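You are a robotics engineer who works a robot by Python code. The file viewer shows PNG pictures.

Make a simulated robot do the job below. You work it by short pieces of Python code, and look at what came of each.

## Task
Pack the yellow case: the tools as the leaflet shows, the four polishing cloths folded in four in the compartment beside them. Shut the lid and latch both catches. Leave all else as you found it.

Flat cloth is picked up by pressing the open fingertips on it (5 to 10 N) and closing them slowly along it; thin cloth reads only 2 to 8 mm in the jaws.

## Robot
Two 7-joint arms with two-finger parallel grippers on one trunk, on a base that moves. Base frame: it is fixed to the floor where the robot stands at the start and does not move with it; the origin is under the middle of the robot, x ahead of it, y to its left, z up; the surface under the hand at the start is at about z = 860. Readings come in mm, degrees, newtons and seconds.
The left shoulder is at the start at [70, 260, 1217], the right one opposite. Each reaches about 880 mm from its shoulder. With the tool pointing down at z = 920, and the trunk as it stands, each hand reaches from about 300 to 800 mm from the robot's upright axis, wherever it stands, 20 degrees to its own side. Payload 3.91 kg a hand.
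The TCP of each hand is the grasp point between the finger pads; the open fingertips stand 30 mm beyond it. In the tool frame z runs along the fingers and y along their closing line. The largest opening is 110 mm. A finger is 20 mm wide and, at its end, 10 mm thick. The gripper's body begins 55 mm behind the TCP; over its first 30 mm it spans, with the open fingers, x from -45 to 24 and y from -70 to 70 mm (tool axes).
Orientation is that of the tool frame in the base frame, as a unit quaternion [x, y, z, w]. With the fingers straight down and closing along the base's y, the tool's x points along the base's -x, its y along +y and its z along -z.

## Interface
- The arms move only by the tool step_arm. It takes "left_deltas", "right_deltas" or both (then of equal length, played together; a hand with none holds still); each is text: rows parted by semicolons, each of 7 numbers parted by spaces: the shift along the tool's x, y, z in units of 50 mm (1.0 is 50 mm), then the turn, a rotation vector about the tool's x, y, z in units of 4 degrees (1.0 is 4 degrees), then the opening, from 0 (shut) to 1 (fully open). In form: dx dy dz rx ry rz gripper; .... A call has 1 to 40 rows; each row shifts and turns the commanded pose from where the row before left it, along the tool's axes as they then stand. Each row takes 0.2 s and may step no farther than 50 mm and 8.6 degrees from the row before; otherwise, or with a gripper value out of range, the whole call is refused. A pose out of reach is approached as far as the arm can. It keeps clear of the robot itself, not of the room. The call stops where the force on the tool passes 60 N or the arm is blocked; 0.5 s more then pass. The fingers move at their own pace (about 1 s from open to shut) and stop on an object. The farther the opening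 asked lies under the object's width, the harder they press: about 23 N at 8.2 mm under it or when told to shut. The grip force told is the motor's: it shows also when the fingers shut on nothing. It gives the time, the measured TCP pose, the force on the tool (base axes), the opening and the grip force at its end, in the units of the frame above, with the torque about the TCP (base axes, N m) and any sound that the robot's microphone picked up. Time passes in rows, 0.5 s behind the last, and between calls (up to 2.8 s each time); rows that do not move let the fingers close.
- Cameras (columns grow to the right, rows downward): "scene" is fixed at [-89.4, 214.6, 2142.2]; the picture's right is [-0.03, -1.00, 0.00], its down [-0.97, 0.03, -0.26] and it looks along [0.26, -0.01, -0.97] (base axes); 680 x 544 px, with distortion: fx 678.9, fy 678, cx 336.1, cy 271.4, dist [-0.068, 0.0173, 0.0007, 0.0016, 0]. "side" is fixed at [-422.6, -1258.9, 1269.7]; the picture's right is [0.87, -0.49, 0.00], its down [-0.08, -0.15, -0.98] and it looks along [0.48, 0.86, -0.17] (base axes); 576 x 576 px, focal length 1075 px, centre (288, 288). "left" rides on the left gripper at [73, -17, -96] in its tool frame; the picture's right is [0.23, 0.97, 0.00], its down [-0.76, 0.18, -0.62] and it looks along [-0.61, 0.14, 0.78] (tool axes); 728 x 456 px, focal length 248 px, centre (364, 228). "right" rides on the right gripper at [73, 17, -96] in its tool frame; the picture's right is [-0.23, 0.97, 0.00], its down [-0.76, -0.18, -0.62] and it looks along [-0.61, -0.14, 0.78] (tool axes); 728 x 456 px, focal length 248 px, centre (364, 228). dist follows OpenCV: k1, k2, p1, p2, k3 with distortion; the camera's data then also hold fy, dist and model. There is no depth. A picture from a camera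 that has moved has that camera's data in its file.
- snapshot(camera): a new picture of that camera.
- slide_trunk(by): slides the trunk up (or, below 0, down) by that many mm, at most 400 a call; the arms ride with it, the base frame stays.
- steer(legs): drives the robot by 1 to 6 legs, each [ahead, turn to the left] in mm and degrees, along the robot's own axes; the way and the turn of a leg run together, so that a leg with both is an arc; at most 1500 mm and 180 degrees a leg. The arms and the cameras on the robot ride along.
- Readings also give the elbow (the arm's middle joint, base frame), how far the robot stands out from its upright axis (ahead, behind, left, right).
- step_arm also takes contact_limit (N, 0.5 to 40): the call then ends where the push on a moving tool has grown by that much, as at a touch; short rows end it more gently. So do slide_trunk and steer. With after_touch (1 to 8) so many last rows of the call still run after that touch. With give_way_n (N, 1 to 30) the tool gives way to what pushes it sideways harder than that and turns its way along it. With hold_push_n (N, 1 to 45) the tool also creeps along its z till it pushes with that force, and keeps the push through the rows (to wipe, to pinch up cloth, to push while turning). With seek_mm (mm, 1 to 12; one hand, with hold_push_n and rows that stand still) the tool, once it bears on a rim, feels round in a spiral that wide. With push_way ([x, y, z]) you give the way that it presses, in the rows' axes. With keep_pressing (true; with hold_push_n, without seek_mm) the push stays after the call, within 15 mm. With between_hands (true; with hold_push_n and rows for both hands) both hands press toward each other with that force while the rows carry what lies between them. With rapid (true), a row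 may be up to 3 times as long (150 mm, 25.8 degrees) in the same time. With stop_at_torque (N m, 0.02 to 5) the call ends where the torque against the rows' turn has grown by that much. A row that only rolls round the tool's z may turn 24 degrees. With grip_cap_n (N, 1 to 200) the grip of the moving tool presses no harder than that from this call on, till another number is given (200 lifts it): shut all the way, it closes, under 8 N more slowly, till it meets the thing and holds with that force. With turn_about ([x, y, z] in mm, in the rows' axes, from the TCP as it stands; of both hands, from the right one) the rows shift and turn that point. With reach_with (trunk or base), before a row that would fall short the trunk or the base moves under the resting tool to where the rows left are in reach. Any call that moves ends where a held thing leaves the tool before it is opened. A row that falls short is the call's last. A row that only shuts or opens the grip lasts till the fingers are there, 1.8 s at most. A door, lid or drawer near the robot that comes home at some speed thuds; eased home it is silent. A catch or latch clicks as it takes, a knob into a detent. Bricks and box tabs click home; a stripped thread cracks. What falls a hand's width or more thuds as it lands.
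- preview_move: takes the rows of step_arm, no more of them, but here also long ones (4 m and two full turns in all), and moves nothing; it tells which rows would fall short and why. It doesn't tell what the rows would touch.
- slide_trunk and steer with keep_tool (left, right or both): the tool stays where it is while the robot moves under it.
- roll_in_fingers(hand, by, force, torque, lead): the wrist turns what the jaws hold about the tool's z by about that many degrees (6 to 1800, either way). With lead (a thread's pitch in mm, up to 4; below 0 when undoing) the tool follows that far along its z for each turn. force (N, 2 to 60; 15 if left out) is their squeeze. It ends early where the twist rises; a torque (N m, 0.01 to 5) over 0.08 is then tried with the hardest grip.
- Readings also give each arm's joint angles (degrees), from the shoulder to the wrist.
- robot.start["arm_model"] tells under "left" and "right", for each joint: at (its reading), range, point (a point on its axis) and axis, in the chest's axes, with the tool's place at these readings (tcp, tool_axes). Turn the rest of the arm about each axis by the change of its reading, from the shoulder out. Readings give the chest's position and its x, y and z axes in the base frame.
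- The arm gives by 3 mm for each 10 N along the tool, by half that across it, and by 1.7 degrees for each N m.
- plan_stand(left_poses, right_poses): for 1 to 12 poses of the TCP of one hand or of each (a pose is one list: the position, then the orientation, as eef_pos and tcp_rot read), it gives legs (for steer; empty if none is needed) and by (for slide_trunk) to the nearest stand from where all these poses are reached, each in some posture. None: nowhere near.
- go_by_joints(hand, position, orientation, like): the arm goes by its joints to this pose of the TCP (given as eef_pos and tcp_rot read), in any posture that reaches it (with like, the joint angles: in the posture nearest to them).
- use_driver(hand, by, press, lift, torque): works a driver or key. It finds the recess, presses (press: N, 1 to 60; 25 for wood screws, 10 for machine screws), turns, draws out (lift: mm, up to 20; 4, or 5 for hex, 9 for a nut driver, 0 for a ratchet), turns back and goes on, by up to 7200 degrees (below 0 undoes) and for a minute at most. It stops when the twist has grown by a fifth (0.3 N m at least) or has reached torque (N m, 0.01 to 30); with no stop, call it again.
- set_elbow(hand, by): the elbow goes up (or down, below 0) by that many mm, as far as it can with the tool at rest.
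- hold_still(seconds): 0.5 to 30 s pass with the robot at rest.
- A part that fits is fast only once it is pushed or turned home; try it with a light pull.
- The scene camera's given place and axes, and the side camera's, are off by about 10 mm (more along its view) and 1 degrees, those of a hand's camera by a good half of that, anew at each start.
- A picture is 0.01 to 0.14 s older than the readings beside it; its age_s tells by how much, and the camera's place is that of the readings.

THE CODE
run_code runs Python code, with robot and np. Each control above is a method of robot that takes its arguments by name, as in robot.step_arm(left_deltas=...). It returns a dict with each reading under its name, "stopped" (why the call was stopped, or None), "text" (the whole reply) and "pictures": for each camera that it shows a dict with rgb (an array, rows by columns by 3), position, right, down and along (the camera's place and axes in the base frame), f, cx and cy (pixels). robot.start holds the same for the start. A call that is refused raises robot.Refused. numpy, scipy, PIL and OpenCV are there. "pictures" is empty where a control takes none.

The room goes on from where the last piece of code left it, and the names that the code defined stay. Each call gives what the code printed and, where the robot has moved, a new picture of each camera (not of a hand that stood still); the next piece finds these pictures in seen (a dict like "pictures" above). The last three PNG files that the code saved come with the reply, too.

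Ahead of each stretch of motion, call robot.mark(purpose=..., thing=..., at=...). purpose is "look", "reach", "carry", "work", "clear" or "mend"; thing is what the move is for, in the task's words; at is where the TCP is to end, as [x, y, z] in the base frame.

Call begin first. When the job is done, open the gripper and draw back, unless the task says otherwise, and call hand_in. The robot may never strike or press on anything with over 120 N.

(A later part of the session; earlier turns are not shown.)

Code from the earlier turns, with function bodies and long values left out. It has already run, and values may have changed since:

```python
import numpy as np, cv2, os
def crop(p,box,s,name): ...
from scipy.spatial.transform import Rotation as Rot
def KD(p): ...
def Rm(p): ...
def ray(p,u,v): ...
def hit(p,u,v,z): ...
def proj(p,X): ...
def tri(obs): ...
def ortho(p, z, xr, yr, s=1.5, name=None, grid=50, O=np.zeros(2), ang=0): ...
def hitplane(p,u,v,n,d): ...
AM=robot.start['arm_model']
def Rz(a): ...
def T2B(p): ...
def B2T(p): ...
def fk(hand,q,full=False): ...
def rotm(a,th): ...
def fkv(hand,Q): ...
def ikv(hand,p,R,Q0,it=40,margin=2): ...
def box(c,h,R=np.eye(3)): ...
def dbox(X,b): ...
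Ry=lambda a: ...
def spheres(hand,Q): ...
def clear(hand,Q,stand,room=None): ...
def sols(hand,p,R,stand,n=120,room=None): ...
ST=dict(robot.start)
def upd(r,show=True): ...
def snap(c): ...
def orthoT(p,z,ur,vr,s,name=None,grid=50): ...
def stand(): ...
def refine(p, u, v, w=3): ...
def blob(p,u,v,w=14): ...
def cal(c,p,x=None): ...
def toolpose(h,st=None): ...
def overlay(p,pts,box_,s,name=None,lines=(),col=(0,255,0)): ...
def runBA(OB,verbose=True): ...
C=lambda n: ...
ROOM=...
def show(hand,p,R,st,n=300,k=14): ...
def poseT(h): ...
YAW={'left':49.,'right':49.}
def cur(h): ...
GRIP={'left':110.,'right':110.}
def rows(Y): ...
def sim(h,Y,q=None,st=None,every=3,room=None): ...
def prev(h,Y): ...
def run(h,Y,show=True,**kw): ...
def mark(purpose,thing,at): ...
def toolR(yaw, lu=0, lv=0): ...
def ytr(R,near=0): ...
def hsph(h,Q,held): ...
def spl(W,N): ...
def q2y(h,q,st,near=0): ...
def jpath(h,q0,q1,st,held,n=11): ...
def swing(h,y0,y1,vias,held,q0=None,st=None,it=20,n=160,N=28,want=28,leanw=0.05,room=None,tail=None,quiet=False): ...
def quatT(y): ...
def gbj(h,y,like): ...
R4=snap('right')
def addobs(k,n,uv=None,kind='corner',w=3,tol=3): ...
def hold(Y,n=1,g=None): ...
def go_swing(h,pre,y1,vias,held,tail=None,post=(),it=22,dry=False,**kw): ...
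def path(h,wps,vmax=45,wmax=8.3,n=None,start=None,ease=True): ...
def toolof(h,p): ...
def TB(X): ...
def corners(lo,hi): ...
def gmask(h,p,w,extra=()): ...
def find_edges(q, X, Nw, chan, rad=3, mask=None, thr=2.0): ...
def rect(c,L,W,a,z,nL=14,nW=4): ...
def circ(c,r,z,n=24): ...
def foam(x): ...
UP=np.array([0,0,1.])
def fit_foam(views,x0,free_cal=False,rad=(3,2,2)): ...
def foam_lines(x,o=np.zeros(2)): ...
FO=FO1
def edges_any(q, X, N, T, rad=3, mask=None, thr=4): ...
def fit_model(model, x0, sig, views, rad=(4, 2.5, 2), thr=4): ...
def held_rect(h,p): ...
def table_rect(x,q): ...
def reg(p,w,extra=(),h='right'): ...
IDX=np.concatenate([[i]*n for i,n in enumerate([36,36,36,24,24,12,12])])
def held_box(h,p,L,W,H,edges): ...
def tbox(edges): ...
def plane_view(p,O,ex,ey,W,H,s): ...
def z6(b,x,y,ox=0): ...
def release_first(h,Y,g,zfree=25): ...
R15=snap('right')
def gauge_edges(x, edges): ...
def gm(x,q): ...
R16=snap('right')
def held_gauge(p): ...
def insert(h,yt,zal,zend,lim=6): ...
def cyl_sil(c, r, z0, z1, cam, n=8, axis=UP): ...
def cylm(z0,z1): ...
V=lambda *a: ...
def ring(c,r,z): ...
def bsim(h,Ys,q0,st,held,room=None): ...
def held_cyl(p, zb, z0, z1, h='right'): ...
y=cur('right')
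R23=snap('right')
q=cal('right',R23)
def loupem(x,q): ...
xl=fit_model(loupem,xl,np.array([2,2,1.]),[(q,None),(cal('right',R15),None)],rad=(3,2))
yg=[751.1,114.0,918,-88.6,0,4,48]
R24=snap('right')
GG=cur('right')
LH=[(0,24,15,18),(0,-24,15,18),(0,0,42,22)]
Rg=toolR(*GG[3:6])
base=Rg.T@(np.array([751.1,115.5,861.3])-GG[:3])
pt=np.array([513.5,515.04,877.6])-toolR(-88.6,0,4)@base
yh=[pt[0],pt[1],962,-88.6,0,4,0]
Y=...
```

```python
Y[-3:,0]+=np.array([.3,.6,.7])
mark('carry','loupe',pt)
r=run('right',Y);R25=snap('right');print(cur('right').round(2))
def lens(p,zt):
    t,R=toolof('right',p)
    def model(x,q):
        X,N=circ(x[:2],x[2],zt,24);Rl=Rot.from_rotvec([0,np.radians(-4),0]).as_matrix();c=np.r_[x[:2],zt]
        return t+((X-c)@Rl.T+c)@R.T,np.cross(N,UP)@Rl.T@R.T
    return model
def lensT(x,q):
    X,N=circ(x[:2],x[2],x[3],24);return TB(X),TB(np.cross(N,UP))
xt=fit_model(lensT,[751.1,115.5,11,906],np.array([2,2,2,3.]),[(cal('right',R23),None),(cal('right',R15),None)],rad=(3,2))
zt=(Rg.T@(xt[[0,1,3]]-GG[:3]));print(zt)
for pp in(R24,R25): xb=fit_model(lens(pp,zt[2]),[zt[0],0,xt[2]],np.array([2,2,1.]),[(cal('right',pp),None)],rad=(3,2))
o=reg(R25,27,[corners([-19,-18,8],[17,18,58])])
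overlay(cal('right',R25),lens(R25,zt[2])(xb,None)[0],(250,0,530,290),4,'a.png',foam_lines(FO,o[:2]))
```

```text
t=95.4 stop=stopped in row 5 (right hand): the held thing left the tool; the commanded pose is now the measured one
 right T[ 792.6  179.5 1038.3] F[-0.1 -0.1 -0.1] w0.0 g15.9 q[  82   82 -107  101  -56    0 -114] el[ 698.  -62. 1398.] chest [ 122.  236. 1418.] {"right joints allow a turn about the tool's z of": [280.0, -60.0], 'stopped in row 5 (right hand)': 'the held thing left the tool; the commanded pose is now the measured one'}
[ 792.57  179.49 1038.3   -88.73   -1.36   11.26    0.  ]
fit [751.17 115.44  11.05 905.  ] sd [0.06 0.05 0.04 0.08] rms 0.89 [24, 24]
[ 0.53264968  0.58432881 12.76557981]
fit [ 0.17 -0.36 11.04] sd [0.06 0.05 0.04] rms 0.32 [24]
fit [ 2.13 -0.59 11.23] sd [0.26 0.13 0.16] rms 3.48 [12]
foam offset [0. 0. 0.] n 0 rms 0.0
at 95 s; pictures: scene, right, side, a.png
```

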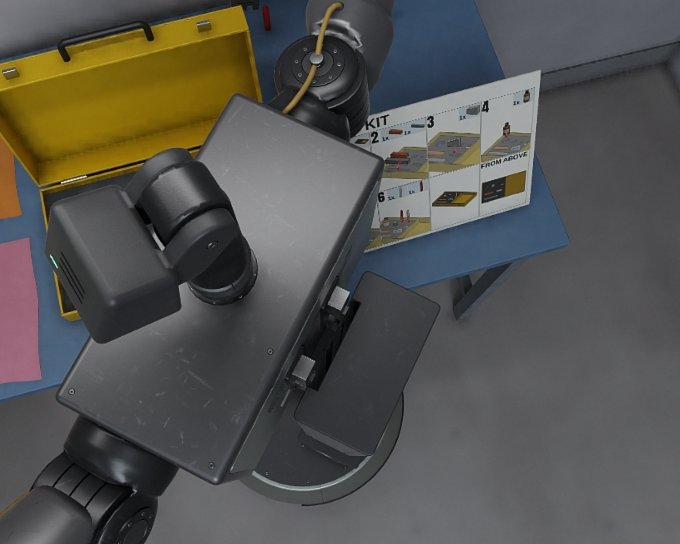

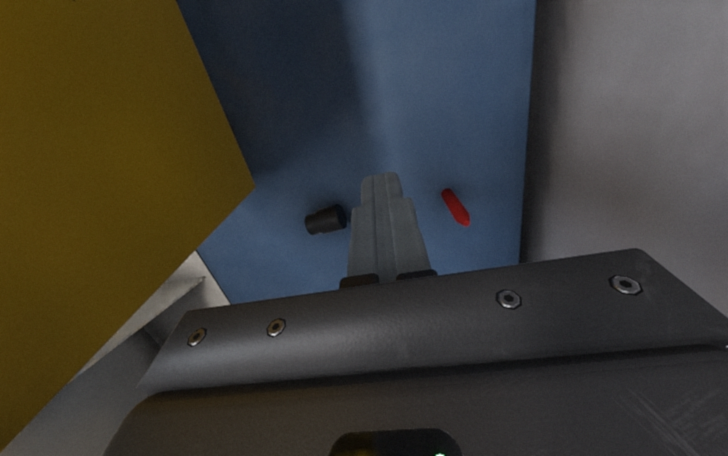

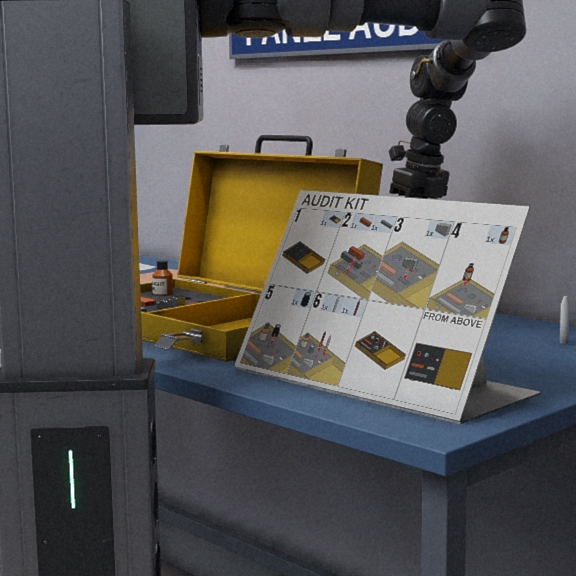

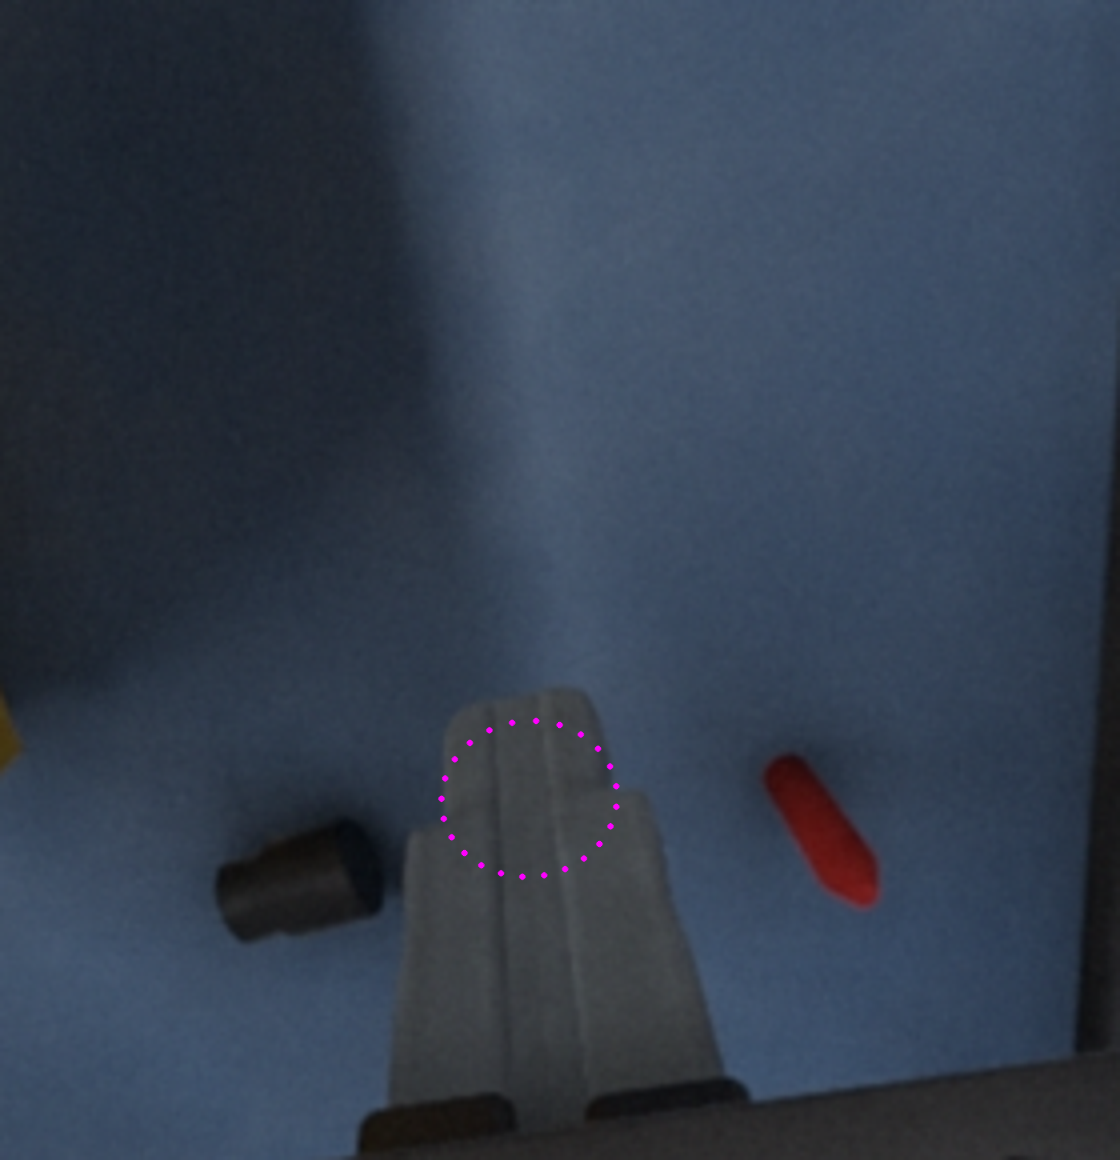

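```python
print(r['text'])
GRIP['right']=0;YAW['right']=-88
R26=snap('right');R26b=seen['right']
print(np.abs(R26['rgb'][190:250,290:360].astype(int)-R25['rgb'][190:250,290:360]).mean(),np.abs(R26['rgb'][100:160,290:360].astype(int)-R25['rgb'][100:160,290:360]).mean())
g=lambda p:np.clip(p['rgb'].astype(float)*2,0,255).astype(np.uint8)
crop(g(R26),(290,190,370,250),14,'a.png');crop(g(R16),(0,45,130,160),8,'b.png')
q=cal('right',R26);print(B2T(hit(q,310,225,877)),B2T(hit(q,340,216,877)))
```

```text
clock: 95.4
left_eef_pos: [-215.9, 827.7, 1306.3]
left_tcp_rot: [-0.525, 0.851, 0.0, -0.001]
left_ft_force: [-0.2, -0.7, -0.2]
left_moment: [0.09, -0.02, 0.0]
left_grip_width: 110.1
left_gripper_force: 0.0
left_joint angles: [-14.7, 124.1, 13.6, 117.1, -70.3, 27.1, 130.5]
left_elbow: [-379.0, 651.0, 1621.0]
right_eef_pos: [725.6, 365.9, 1038.3]
right_tcp_rot: [0.604, 0.791, 0.052, -0.084]
right_ft_force: [-0.1, -0.1, -0.1]
right_moment: [0.03, -0.03, -0.02]
right_grip_width: 0.0
right_gripper_force: 15.9
right_joint angles: [82.1, 82.0, -106.7, 101.2, -56.1, -0.1, -114.2]
right_elbow: [692.0, 109.0, 1398.0]
right joints allow a turn about the tool's z of: [280.0, -60.0]
trunk travel left (down, up): [-928.0, 12.0]
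robot x, y, heading: [59.5, 257.8, 63.4]
stands out: [470.0, 280.0, 650.0, 700.0]
chest position: [60.9, 258.7, 1417.8]
chest axes: [[0.4482, 0.8939, -0.001], [-0.8939, 0.4482, -0.0001], [0.0003, 0.001, 1.0]]
stopped in row 5 (right hand): the held thing left the tool; the commanded pose is now the measured one
2.6532539682539684 2.1422222222222222
[688.52119175 110.30244231 877.        ] [728.5464066  116.08586083 877.        ]
at 95 s; pictures: a.png, b.png
```

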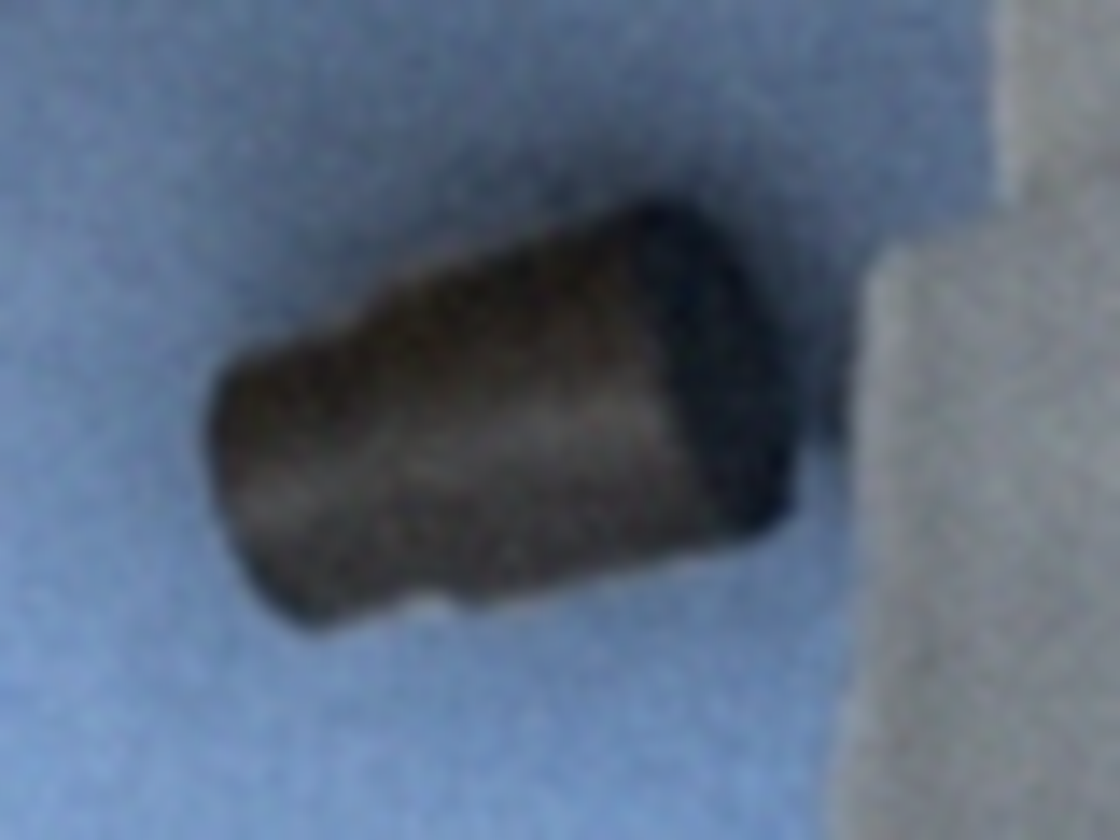

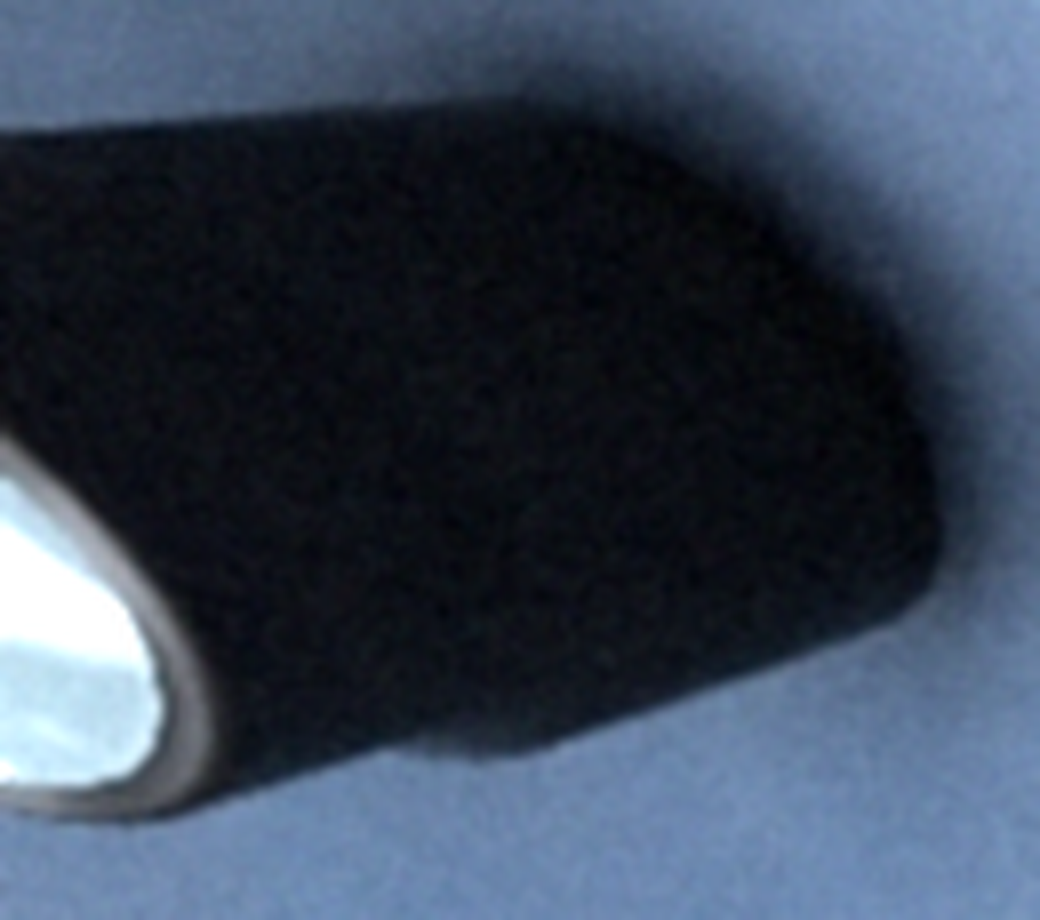

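```python
q=cal('right',R26)
def lying(x,q):
    # x: base centre u,v ; direction lens->base (deg)
    a=np.array([np.cos(np.radians(x[2])),np.sin(np.radians(x[2])),0]);b=np.array([x[0],x[1],877.2]);cam=B2T(q['position']);X=[];T=[]
    for r,ss in((16,np.linspace(3,22,5)),(13.3,np.linspace(32,41,3))):
        for s in ss:
            c=b-a*s;d=cam-c;d-=a*(d@a);D=np.linalg.norm(d);d/=D;e=np.cross(a,d)
            for sg in(1,-1): X.append(c+r*(d*r/D+sg*e*np.sqrt(1-(r/D)**2)));T.append(a)
    for r,s,sg in((16,0,1),(13.3,44,-1)):
        c=b-a*s;d=cam-c;far=np.sign(d@a)*sg;d-=a*(d@a);d/=np.linalg.norm(d);e=np.cross(a,d)
        for t in np.radians(np.linspace(-50,50,5)): X.append(c+r*(-far*d*np.cos(t)+e*np.sin(t)));T.append(far*d*np.sin(t)+e*np.cos(t))
    return TB(X),TB(T)
xl=fit_model(lying,[729,116,8],np.array([3,3,6.]),[(q,None)],rad=(2.5,2,1.5))
overlay(q,lying(xl,q)[0],(290,190,370,250),12,'a.png')
def lean(th,d): return [th*np.cos(np.radians(d)),th*np.sin(np.radians(d))]
st=stand()
print('pick');show('right',[700,98,893],toolR(-168,*lean(50,12)),st,k=8)
for d in(75,90,100):
    print('place',d);show('right',[513.5-14*np.cos(np.radians(d)),515-14*np.sin(np.radians(d)),919],toolR(d,*lean(40,d)),st,k=6)
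```

```text
fit [731.49 116.22   6.98] sd [0.22 0.4  1.11] rms 2.41 [26]
pick
    [ -19.  -12.   55.  109.  -24.  -36. -170.] -48 -9 [ 255.   74. 1057.]
    [ -23.   -9.   49.  110.  -19.  -35. -167.] -48 0 [ 254.   47. 1062.]
    [ -39.   42.  -15.  109.   39.  -39. -131.] -42 99 [ 448. -159. 1174.]
    [ 148.  127.  144.  108.   52.  -43. -122.] -14 114 [ 518. -150. 1199.]
    [   2.   64.  -90.  106.   73.  -52. -109.] 7 126 [ 617.  -88. 1224.]
    [  22.   62. -120.  104.   82.  -57. -104.] 7 125 [ 649.  -45. 1227.]
    [ 14. -20. 105. 107. -59. -45. 168.] -27 -31 [ 343.  245. 1060.]
    [ 11. -20. 101. 107. -56. -44. 170.] -30 -32 [ 332.  235. 1058.]
place 75
    [-10. -21.   9. 108. -17. -63. -27.] 5 -48 [ 245.  182. 1063.]
    [-10. -19.   7. 108. -17. -63. -23.] 5 -41 [ 254.  172. 1058.]
    [ -5.   8. -19. 108. -16. -60.  13.] -35 30 [ 391.   88. 1040.]
    [ 17.  32. -60. 109.  -8. -57.  51.] 5 76 [ 574.   91. 1103.]
    [  52.   35. -109.  109.    2.  -56.   84.] -37 81 [ 673.  186. 1206.]
    [  74.   20. -145.  109.   10.  -57.  112.] 3 61 [ 672.  305. 1294.]
place 90
    [ -1. -21.  26. 104. -61. -68. -10.] 5 -43 [ 286.  216. 1059.]
    [ -0.  11. -12. 105. -48. -53.  25.] -57 38 [ 431.  100. 1044.]
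    [ 16.  32. -49. 106. -29. -45.  49.] 5 78 [ 574.   84. 1103.]
    [ 32.  39. -76. 107. -17. -43.  62.] -33 88 [ 640.  113. 1156.]
    [  66.   33. -128.  107.    6.  -41.   85.] -27 80 [ 696.  224. 1264.]
    [  74.   25. -145.  107.   15.  -42.   95.] -8 69 [ 688.  279. 1299.]
place 100
    [  4. -13.  26.  98. -82. -65.   6.] -1 -19 [ 345.  212. 1050.]
    [  4.  14. -12. 101. -60. -47.  29.] -51 46 [ 468.  109. 1053.]
    [ 16.  32. -44. 103. -40. -38.  45.] -8 77 [ 577.   89. 1104.]
    [ 32.  39. -71. 104. -26. -34.  57.] -39 89 [ 643.  111. 1159.]
    [  61.   37. -117.  105.   -3.  -31.   74.] -37 87 [ 698.  190. 1250.]
    [  75.   26. -145.  105.   14.  -32.   87.] -23 73 [ 695.  270. 1306.]
at 95 s; pictures: a.png
```

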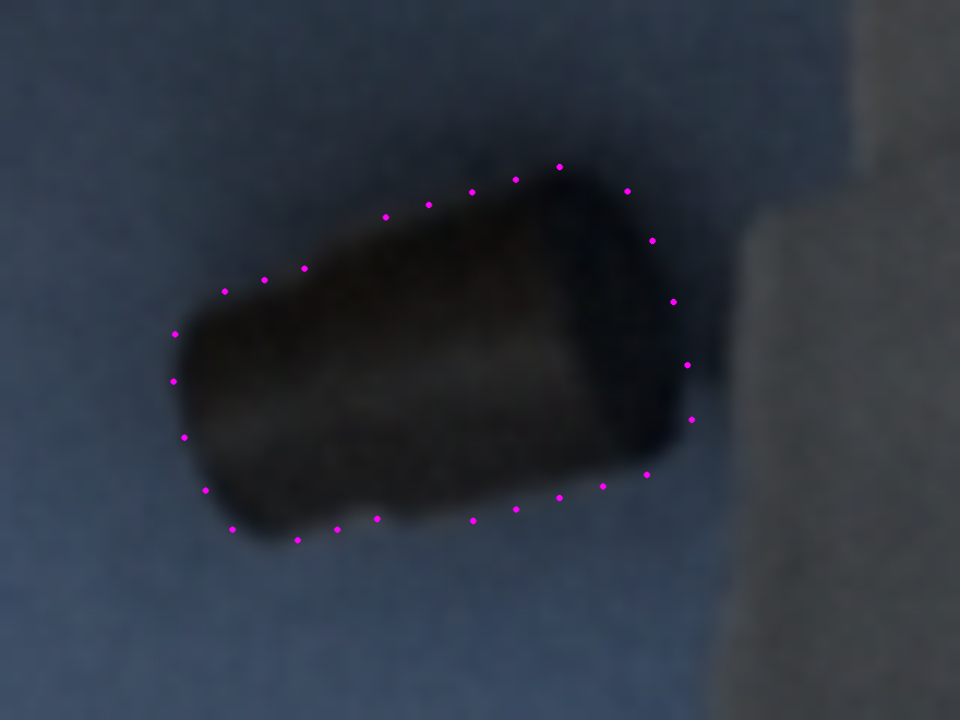

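```python
def armclear(h,Q,st):
    S,r,pts=spheres(h,Q);W=S@Rz(st[2]).T+[st[0],st[1],st[3]]
    D=np.stack([(dbox(W[:,:16],b)-r[:16]).min(1) for b in ROOM.values()],1);return D.min(1),[list(ROOM)[i] for i in D.argmin(1)]
def best(h,p,R,st,fam=None):
    Q,dr,db,el=sols(h,p,R,st,200)
    if not len(Q): return print('   none')
    rg=np.array(AM[h]['range']);mg=np.minimum(Q-rg[:,0],rg[:,1]-Q)[:,:6].min(1);da,w=armclear(h,Q,st)
    sc=np.minimum(da,40)+np.minimum(mg,10)+np.minimum(db,10)-1000*(Q[:,2]>-40);i=np.argmax(sc)
    print('   ',Q[i].round(),int(da[i]),w[i],int(db[i]),el[i].round())
for th in(40,45,50):
    for d in(10,20):
        print('pick',th,d,end='');best('right',[702,100,893],toolR(d-180,*lean(th,d)),st)
for th in(40,45,50):
    for d in(0,30,45,60,75):
        print('place',th,d,end='');best('right',[513.5-14*np.cos(np.radians(d)),515-14*np.sin(np.radians(d)),919],toolR(d,*lean(th,d)),st)
```

```text
pick 40 10    [-18.  67. -54. 111.  38. -55. -96.] 42 leaflet 130 [ 600. -129. 1252.]
pick 40 20    [  2.  73. -85. 110.  43. -48. -93.] 55 leaflet 135 [ 639. -104. 1280.]
pick 45 10    [  34.   64. -131.  108.   70.  -62.  -90.] 44 lid 127 [ 672.  -31. 1253.]
pick 45 20    [   8.   70.  -96.  107.   58.  -47. -100.] 47 leaflet 132 [ 639.  -91. 1261.]
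pick 50 10    [  13.   63. -105.  105.   78.  -57. -107.] 37 leaflet 125 [ 634.  -64. 1223.]
pick 50 20    [  11.   66. -105.  104.   71.  -47. -105.] 40 leaflet 129 [ 637.  -77. 1241.]
place 40 0    [  31.   11.  -73.   90.  -11. -109.  125.] 41 lid 31 [ 527.  245. 1098.]
place 40 30    [  72.   -8. -137.   95.  -81.  -52. -127.] 65 case 6 [ 532.  433. 1283.]
place 40 45    [  75.   -3. -140.  102.  -66.  -61. -148.] 65 case 17 [ 567.  417. 1295.]
place 40 60    [  76.   10. -142.  108.  -24.  -67.  159.] 45 handle 42 [ 633.  363. 1304.]
place 40 75    [ 19.  33. -63. 109.  -7. -57.  54.] 13 lid 78 [ 583.   94. 1108.]
place 45 0    [  31.    9.  -73.   88.  -23. -111.  136.] 48 lid 27 [ 520.  255. 1099.]
place 45 30    [  32.   12.  -70.   94.  -82. -100.  168.] 28 lid 35 [ 542.  245. 1106.]
place 45 45    [  67.    2. -130.  100.  -79.  -72. -147.] 49 handle 22 [ 576.  387. 1251.]
place 45 60    [  73.   12. -145.  108.   -4.  -73.  140.] 27 handle 47 [ 641.  345. 1286.]
place 45 75    [ 21.  35. -72. 108.   8. -52.  48.] 12 lid 81 [ 593.   91. 1116.]
place 50 0    [  35.    9.  -84.   86.  -12. -113.  134.] 40 lid 26 [ 531.  270. 1111.]
place 50 30    [  36.   13.  -79.   93.  -76. -103.  170.] 20 lid 35 [ 552.  254. 1116.]
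place 50 45    [ -5.   2. -43. 102.  54. -43.  -9.] -2 leaflet 12 [ 351.  120. 1038.]
place 50 60    [ 24.  28. -89. 105.  50. -57.  34.] 11 lid 68 [ 574.  130. 1101.]
place 50 75    [ 20.  35. -75. 107.  19. -46.  41.] 20 lid 81 [ 589.   85. 1113.]
at 95 s; pictures: none, as the robot has not moved
```

```python
ob=[(cal('right',p),*refine(p,*uv)) for p,uv in((R26,(254,186)),(R24,(150,122)),(R23,(193,98)))];X,res=tri(ob);print('lid corner',B2T(X).round(1),res)
ob=[(cal('right',p),*refine(p,*uv)) for p,uv in((R4,(111,265)),)]+[(C('S0'),248,31),(C('Sd'),361,158.5)];X,res=tri(ob);print('lid top front',B2T(X).round(1),res)
hd=lambda d:np.array([np.cos(np.radians(d)),np.sin(np.radians(d))])
pk=np.array(xl[:2])-40.4*hd(xl[2])-13*hd(102);ypk=[pk[0],pk[1],892,-168,*lean(50,12),76]
yh=list(ypk);yh[0]-=22*hd(12)[0];yh[1]-=22*hd(12)[1]+4;yh[2]+=40
y=cur('right')
Y=path('right',[[775,115,1020,-112,10,10,50],[722,88,985,-145,33,9,76],yh])
q1,m=sim('right',Y,every=1);sim('right',path('right',[ypk],start=Y[-1],vmax=20),q=q1,every=1);print(prev('right',Y))
```

```text
lid corner [652.8 173.8 900.7] [0.6 0.3 0.4]
lid top front [ 647.5  174.3 1166.5] [1.9 3.2 1.7]
0 [ 793.  179. 1038.  -89.   -1.   11.] [  82.   82. -107.  101.  -56.   -0. -114.] True 20 141 [ 698.  -61. 1398.]
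1 [ 791.  166. 1036.  -93.    0.   11.] [  81.   84. -107.  103.  -55.   -2. -111.] True 20 141 [ 692.  -73. 1398.]
2 [ 785.  141. 1030. -100.    4.   11.] [  80.   88. -108.  106.  -52.   -7. -105.] True 25 143 [ 678.  -95. 1400.]
3 [ 779.  121. 1023. -108.    8.   10.] [  78.   91. -109.  110.  -47.  -13.  -99.] True 30 143 [ 665. -112. 1403.]
4 [ 771.  110. 1017. -116.   12.   10.] [  76.   93. -112.  113.  -42.  -19.  -93.] True 30 143 [ 657. -122. 1404.]
5 [ 761.  102. 1010. -123.   17.   10.] [  74.   94. -114.  117.  -35.  -27.  -87.] True 30 143 [ 650. -130. 1406.]
6 [ 750.   95. 1004. -130.   22.    9.] [  71.   95. -118.  120.  -26.  -35.  -84.] True 30 143 [ 646. -135. 1406.]
7 [ 737.   90.  996. -137.   27.    9.] [  68.   94. -124.  123.  -12.  -43.  -84.] True 30 143 [ 646. -135. 1403.]
8 [ 724.   88.  987. -144.   32.    9.] [  64.   91. -131.  124.    9.  -51.  -88.] True 27 143 [ 655. -125. 1393.]
9 [ 711.   88.  975. -151.   37.    9.] [  56.   84. -139.  124.   41.  -56.  -98.] True 23 142 [ 673.  -96. 1365.]
10 [ 696.   88.  960. -158.   42.    9.] [  44.   73. -142.  122.   77.  -58. -111.] True 19 136 [ 682.  -57. 1306.]
11 [ 681.   89.  942. -165.   47.   10.] [   2.   69.  -95.  118.   84.  -53. -124.] True -8 131 [ 627.  -99. 1251.]
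12 [ 673.   90.  932. -168.   49.   10.] [ -11.   64.  -77.  116.   83.  -49. -127.] True -16 126 [ 593. -117. 1228.]
0 [ 673.   90.  932. -168.   49.   10.] [ -11.   64.  -77.  116.   83.  -49. -127.] True -16 126 [ 593. -117. 1228.]
1 [ 676.   91.  925. -168.   49.   10.] [ -11.   64.  -77.  115.   81.  -49. -124.] True -9 126 [ 594. -115. 1226.]
2 [ 683.   94.  912. -168.   49.   10.] [  -9.   63.  -77.  111.   76.  -50. -120.] True 3 125 [ 595. -111. 1223.]
3 [ 691.   97.  899. -168.   49.   10.] [  -8.   63.  -77.  108.   72.  -50. -116.] True 7 125 [ 596. -107. 1219.]
4 [ 694.   99.  892. -168.   49.   10.] [  -7.   63.  -77.  106.   70.  -50. -114.] True 6 124 [ 596. -104. 1217.]
every row is in reach
at 95 s; pictures: scene, side
```

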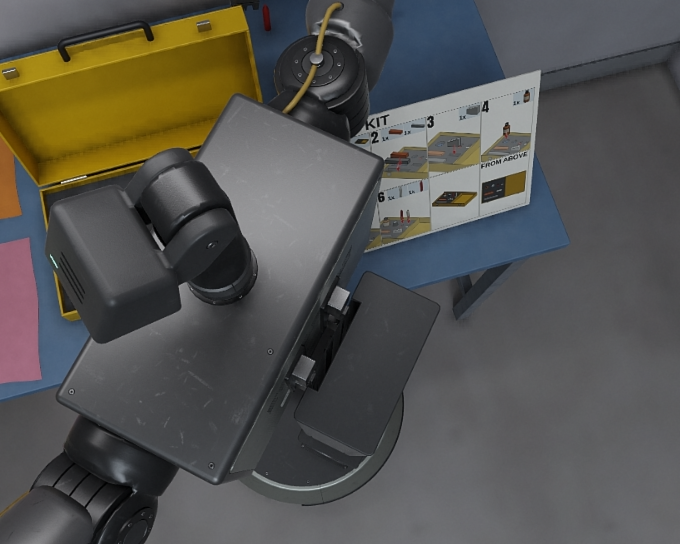

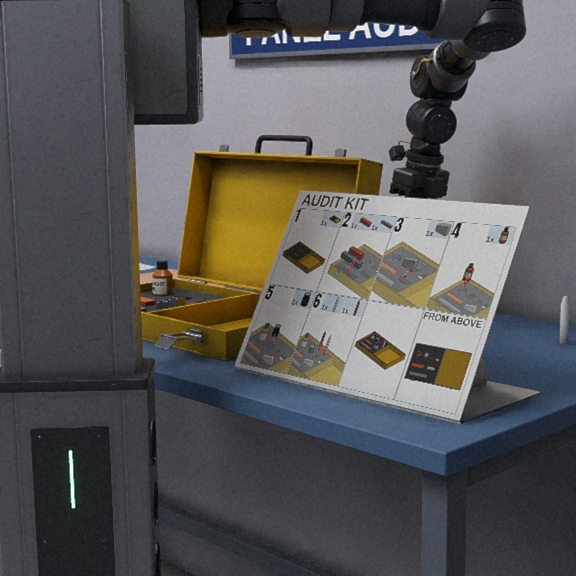

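```python
def detail(h,Y,q=None):
    st=stand();q=np.array([ST[h+'_joint angles'] if q is None else q],float)
    for y in Y:
        q,ok=ikv(h,Rz(-st[2])@(y[:3]-[st[0],st[1],st[3]]),Rz(-st[2])@toolR(*y[3:6]),q,it=8,margin=0.5)
        da,w=armclear(h,q,st);R=toolR(*y[3:6])
        g=np.vstack([np.array([[a,b,c] for a in np.linspace(-45,24,5) for b in np.linspace(-70,70,9) for c in(-55,-70,-85)]),np.array([[a,b,c] for a in(-40,0,30) for b in(-58,0,58) for c in(-100,-130)])])
        cam=np.array([78,10 if h=='right' else -15,-102.]);Wg=y[:3]+g@R.T;Wc=y[:3]+R@cam
        dg={k:dbox(Wg,b).min() for k,b in ROOM.items()};dc={k:dbox(Wc,b)-24 for k,b in ROOM.items()};k=min(dg,key=dg.get);k2=min(dc,key=dc.get)
        print(y[:6].round(),q[0].round(),ok[0],'arm',int(da[0]),w[0],'| body',int(dg[k]),k,'| cam',int(dc[k2]),k2)
    return q[0]
ypk=[pk[0],pk[1],892,-168,*lean(48,12),76]
yh=[704,97,935,-166,*lean(42,14),76]
Y=path('right',[[775,112,1015,-112,10,10,50],[735,92,975,-143,28,9,76],yh])
q1=detail('right',Y);detail('right',path('right',[ypk],start=Y[-1],vmax=15),q=q1);print(prev('right',Y))
```

```text
[ 793.  179. 1038.  -89.   -1.   11.] [  82.   82. -107.  101.  -56.   -0. -114.] True arm 53 lid | body 27 lid | cam 78 lid
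[ 790.  166. 1035.  -92.    0.   11.] [  81.   84. -107.  103.  -55.   -2. -111.] True arm 50 lid | body 25 lid | cam 77 lid
[ 785.  140. 1028. -100.    4.   11.] [  80.   88. -108.  106.  -51.   -7. -106.] True arm 50 lid | body 24 lid | cam 76 lid
[ 780.  121. 1021. -107.    7.   10.] [  78.   91. -110.  109.  -47.  -12. -101.] True arm 52 lid | body 29 lid | cam 73 lid
[ 773.  110. 1013. -114.   11.   10.] [  76.   92. -112.  112.  -42.  -18.  -95.] True arm 53 lid | body 30 lid | cam 70 lid
[ 765.  103. 1005. -121.   15.   10.] [  74.   93. -114.  115.  -36.  -24.  -89.] True arm 52 lid | body 28 lid | cam 67 lid
[ 756.   97.  996. -128.   19.    9.] [  71.   94. -118.  117.  -28.  -31.  -84.] True arm 53 lid | body 27 lid | cam 63 lid
[ 746.   94.  987. -135.   23.    9.] [  69.   93. -121.  119.  -18.  -38.  -81.] True arm 55 lid | body 24 lid | cam 59 lid
[ 737.   92.  977. -142.   27.    9.] [  65.   91. -126.  121.   -6.  -44.  -80.] True arm 56 lid | body 21 lid | cam 57 lid
[ 727.   92.  966. -149.   31.    9.] [  61.   88. -131.  121.   11.  -49.  -81.] True arm 56 lid | body 19 lid | cam 57 lid
[ 718.   93.  954. -156.   35.    9.] [  55.   83. -135.  120.   31.  -54.  -84.] True arm 55 lid | body 16 lid | cam 59 lid
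[ 709.   95.  942. -163.   39.   10.] [  48.   76. -138.  118.   54.  -57.  -89.] True arm 54 lid | body 14 lid | cam 62 lid
[ 704.   97.  935. -166.   41.   10.] [  44.   72. -138.  117.   64.  -58.  -92.] True arm 42 leaflet | body 12 lid | cam 65 lid
[ 704.   97.  935. -166.   41.   10.] [  44.   72. -138.  117.   64.  -58.  -92.] True arm 42 leaflet | body 12 lid | cam 65 lid
[ 702.   97.  928. -166.   42.   10.] [  42.   70. -138.  115.   69.  -58.  -93.] True arm 39 leaflet | body 12 lid | cam 65 lid
[ 699.   98.  914. -167.   44.   10.] [  38.   66. -138.  112.   76.  -59.  -96.] True arm 39 leaflet | body 11 lid | cam 64 lid
[ 696.   98.  899. -168.   46.   10.] [  34.   62. -137.  107.   82.  -60.  -98.] True arm 41 leaflet | body 11 lid | cam 64 lid
[ 694.   99.  892. -168.   47.   10.] [  30.   61. -133.  105.   84.  -60. -100.] True arm 41 leaflet | body 11 lid | cam 65 lid
every row is in reach
at 95 s; pictures: scene, side
```

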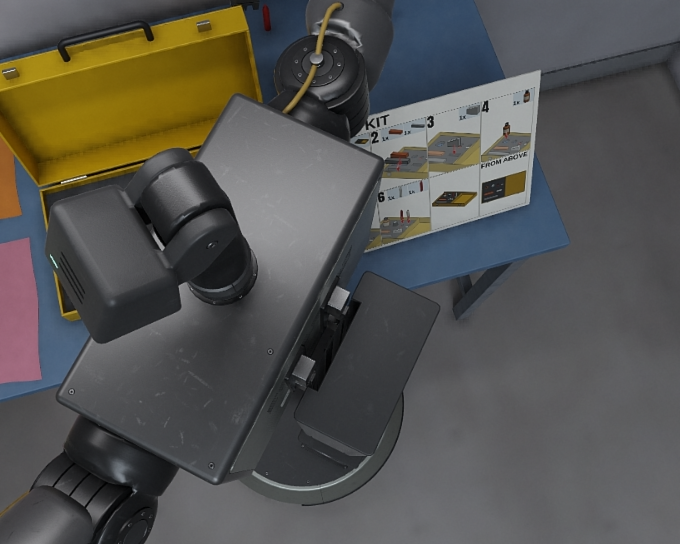

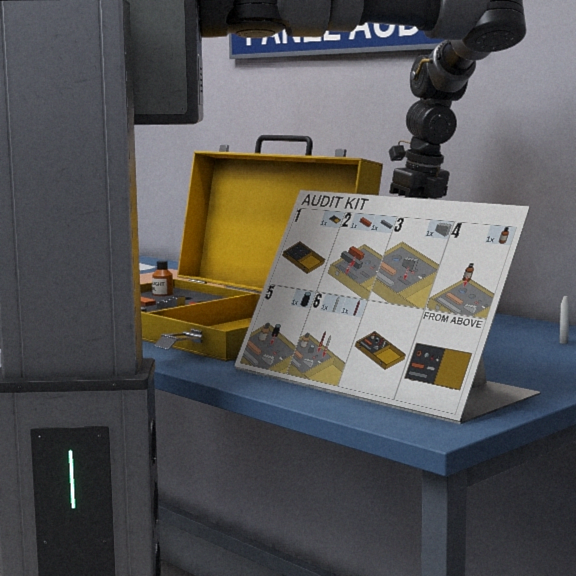

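```python
yh=[704,94,935,-166,*lean(42,14),78]
Y=path('right',[[777,108,1015,-112,10,10,50],[737,88,975,-143,28,9,78],yh],wmax=7)
mark('mend','loupe',yh)
r=run('right',Y);R27=snap('right');print(cur('right').round(2));q=cal('right',R27)
xl2=fit_model(lying,xl,np.array([3,3,6.]),[(q,gmask('right',R27,78))],rad=(5,3,2))
im=dict(q);im['rgb']=g(R27);overlay(im,lying(xl2,q)[0],(300,90,500,240),6,'a.png')
```

```text
t=98.6 stop=None
 right T[703.6  92.9 935.5] F[-0.1 -0.1 -0.1] w77.7 g0.0 q[  32   75 -122  117   59  -56  -93] el[ 669.  -77. 1306.] chest [ 121.  235. 1417.] {"right joints allow a turn about the tool's z of": [270.0, -80.0]}
[ 703.59   92.95  935.5  -166.02   40.41   10.19   78.  ]
fit [728.67 116.85  11.88] sd [0.27 0.3  0.57] rms 3.5 [26]
at 99 s; pictures: scene, right, side, a.png
```

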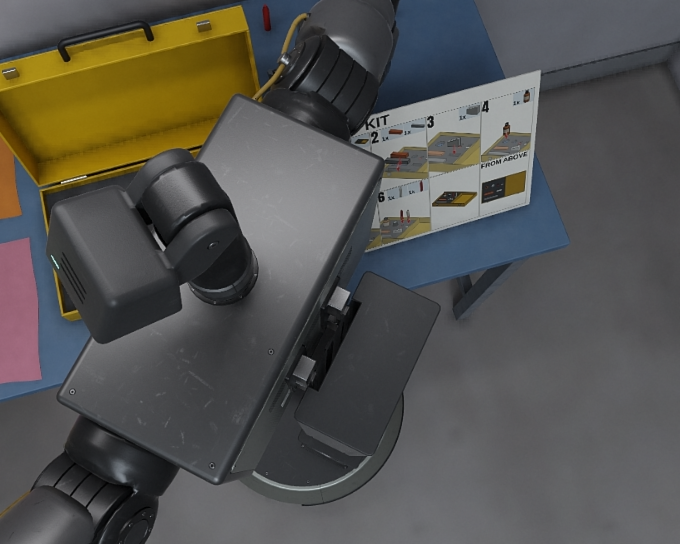

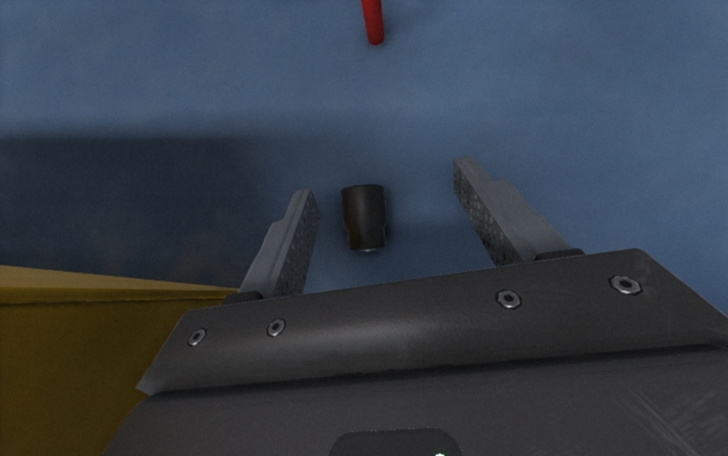

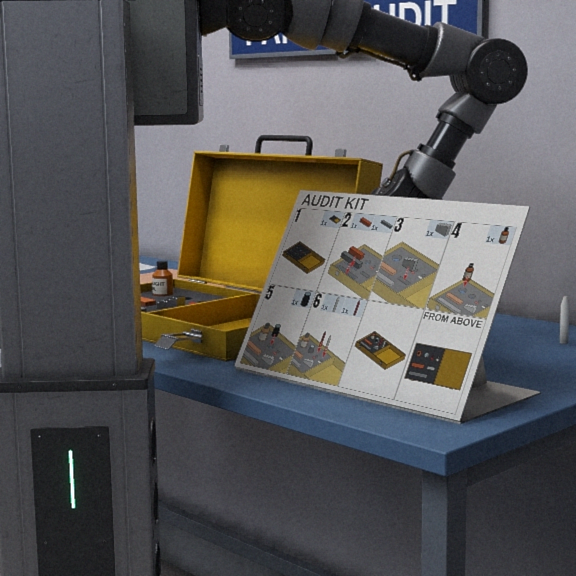

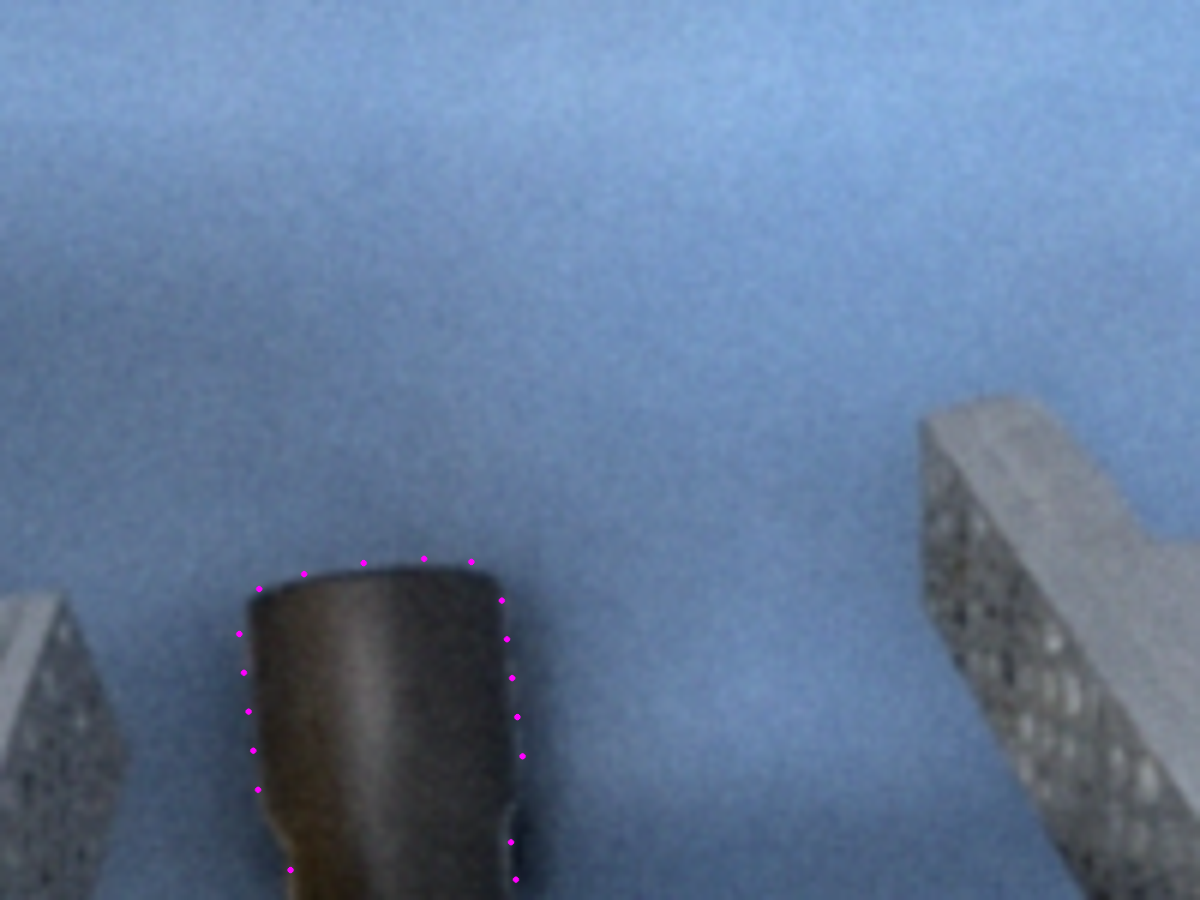

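```python
def loupe_pts(b,a,cam,r1,r2,Ln,ends=(1,1)):
    X=[];T=[]
    for r,ss in((r1,np.linspace(3,19,6)),(r2,np.linspace(31,39,3))):
        for s in ss:
            c=b-a*s;d=cam-c;d=d-a*(d@a);D=np.linalg.norm(d);d/=D;e=np.cross(a,d)
            for sg in(1,-1): X.append(c+r*(d*r/D+sg*e*np.sqrt(1-(r/D)**2)));T.append(a)
    for (r,s,sg),use in zip(((r1,0,1),(r2,Ln,-1)),ends):
        if not use: continue
        c=b-a*s;d=cam-c;far=np.sign(d@a)*sg;d=d-a*(d@a);d/=np.linalg.norm(d);e=np.cross(a,d)
        for t in np.radians([-55,-40,-25,25,40,55]): X.append(c+r*(-far*d*np.cos(t)+e*np.sin(t)));T.append(far*d*np.sin(t)+e*np.cos(t))
    return np.array(X),np.array(T)
def lying2(x,q):
    X,T=loupe_pts(np.array([x[0],x[1],861.3+x[3]]),np.r_[hd(x[2]),0],B2T(q['position']),x[3],x[4],x[5]);return TB(X),TB(T)
xl2=fit_model(lying2,[728,116.8,11,15.5,13,43],np.array([3,3,6.,1,1,3]),[(q,None)],rad=(3,2,2))
xl3=fit_model(lying2,[729,116.5,9,15.5,13,43],np.array([3,3,6.,1,1,3]),[(cal('right',R26),None)],rad=(2,2,1.5))
overlay(im,lying2(xl2,q)[0],(320,170,410,265),10,'a.png')
```

```text
fit [728.59 116.41  10.37  15.17  12.73  43.29] sd [0.1  0.12 0.38 0.07 0.19 0.15] rms 1.03 [30]
fit [730.68 116.22   7.83  14.95  12.48  43.62] sd [0.24 0.23 0.52 0.13 0.18 0.33] rms 0.67 [30]
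at 99 s; pictures: a.png
```

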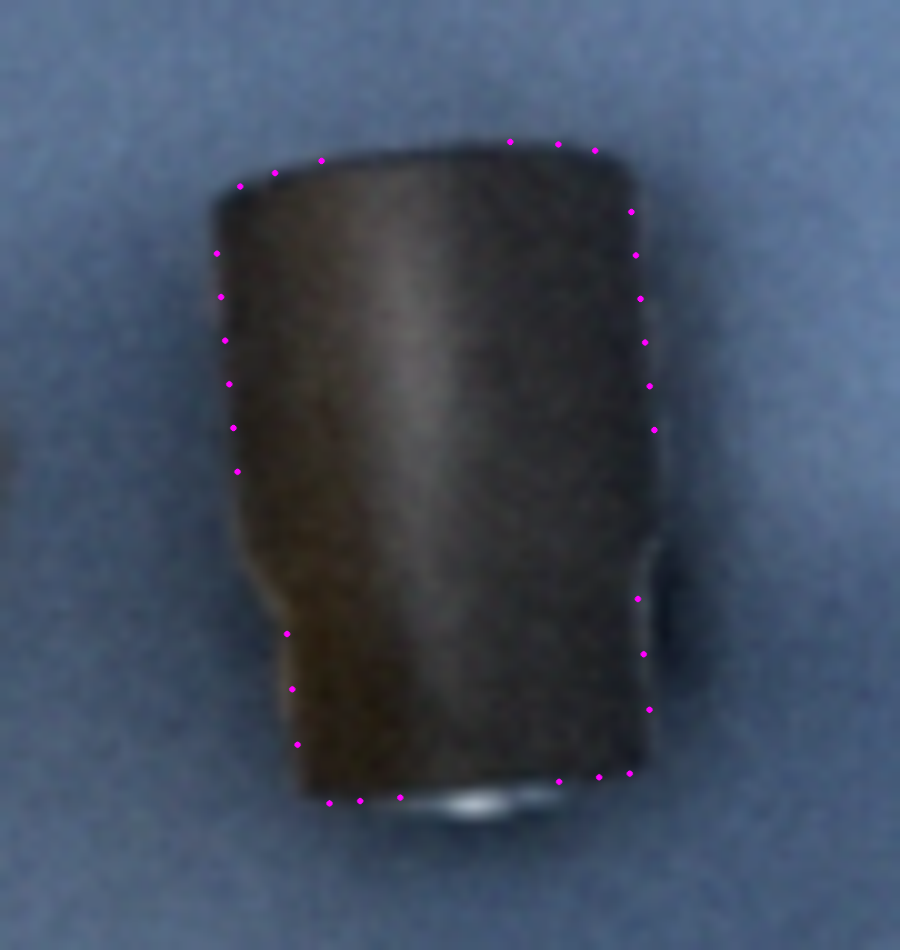

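```python
ypk=[692,100,892.2,-168,*lean(48,12),66]
Y=path('right',[[698,96,912,-167,*lean(45,13),74],ypk],vmax=14);detail('right',Y);print(prev('right',Y))
mark('mend','loupe',ypk)
r=run('right',Y,contact_limit=8);print(cur('right').round(2))
if r['stopped'] is None:
    r=run('right',hold(cur('right')[None],1,0));GG=cur('right');print(GG.round(2))
R28=snap('right');crop(g(R28),(300,110,460,260),7,'a.png')
```

```text
[ 704.   93.  935. -166.   40.   10.] [  32.   75. -122.  117.   59.  -56.  -93.] True arm 40 leaflet | body 16 lid | cam 69 lid
[ 702.   94.  930. -166.   41.   10.] [  31.   74. -122.  116.   62.  -56.  -94.] True arm 37 leaflet | body 16 lid | cam 68 lid
[ 700.   95.  919. -167.   43.   10.] [  29.   71. -123.  114.   68.  -57.  -97.] True arm 35 leaflet | body 14 lid | cam 67 lid
[ 697.   97.  908. -167.   44.   10.] [  27.   67. -122.  111.   73.  -57. -100.] True arm 35 leaflet | body 13 lid | cam 66 lid
[ 694.   99.  897. -168.   46.   10.] [  25.   64. -122.  108.   78.  -58. -102.] True arm 36 leaflet | body 10 lid | cam 64 lid
[ 692.  100.  892. -168.   47.   10.] [  24.   63. -122.  106.   81.  -58. -103.] True arm 36 leaflet | body 9 lid | cam 63 lid
every row is in reach
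t=101.0 stop=None
 right T[692.7 100.5 892. ] F[-0.  -0.1 -0.1] w65.7 g0.0 q[  18   64 -113  106   78  -57 -104] el[ 643.  -56. 1229.] chest [ 121.  235. 1418.] {"right joints allow a turn about the tool's z of": [280.0, -70.0]}
[ 692.69  100.51  892.   -168.3    47.08    9.8    66.  ]
t=101.8 stop=None
 right T[692.2 100.6 891.8] F[-0.  -0.1 -0.4] w28.8 g23.0 q[  18   63 -113  106   79  -57 -106] el[ 642.  -55. 1227.] chest [ 121.  235. 1418.] {'left_mean force': [-0.71, -0.08, -0.1], 'right_mean force': [0.02, -0.08, 0.06], "right joints allow a turn about the tool's z of": [280.0, -70.0]}
[ 692.21  100.63  891.8  -168.15   47.52    9.85    0.  ]
at 102 s; pictures: scene, right, side, a.png
```

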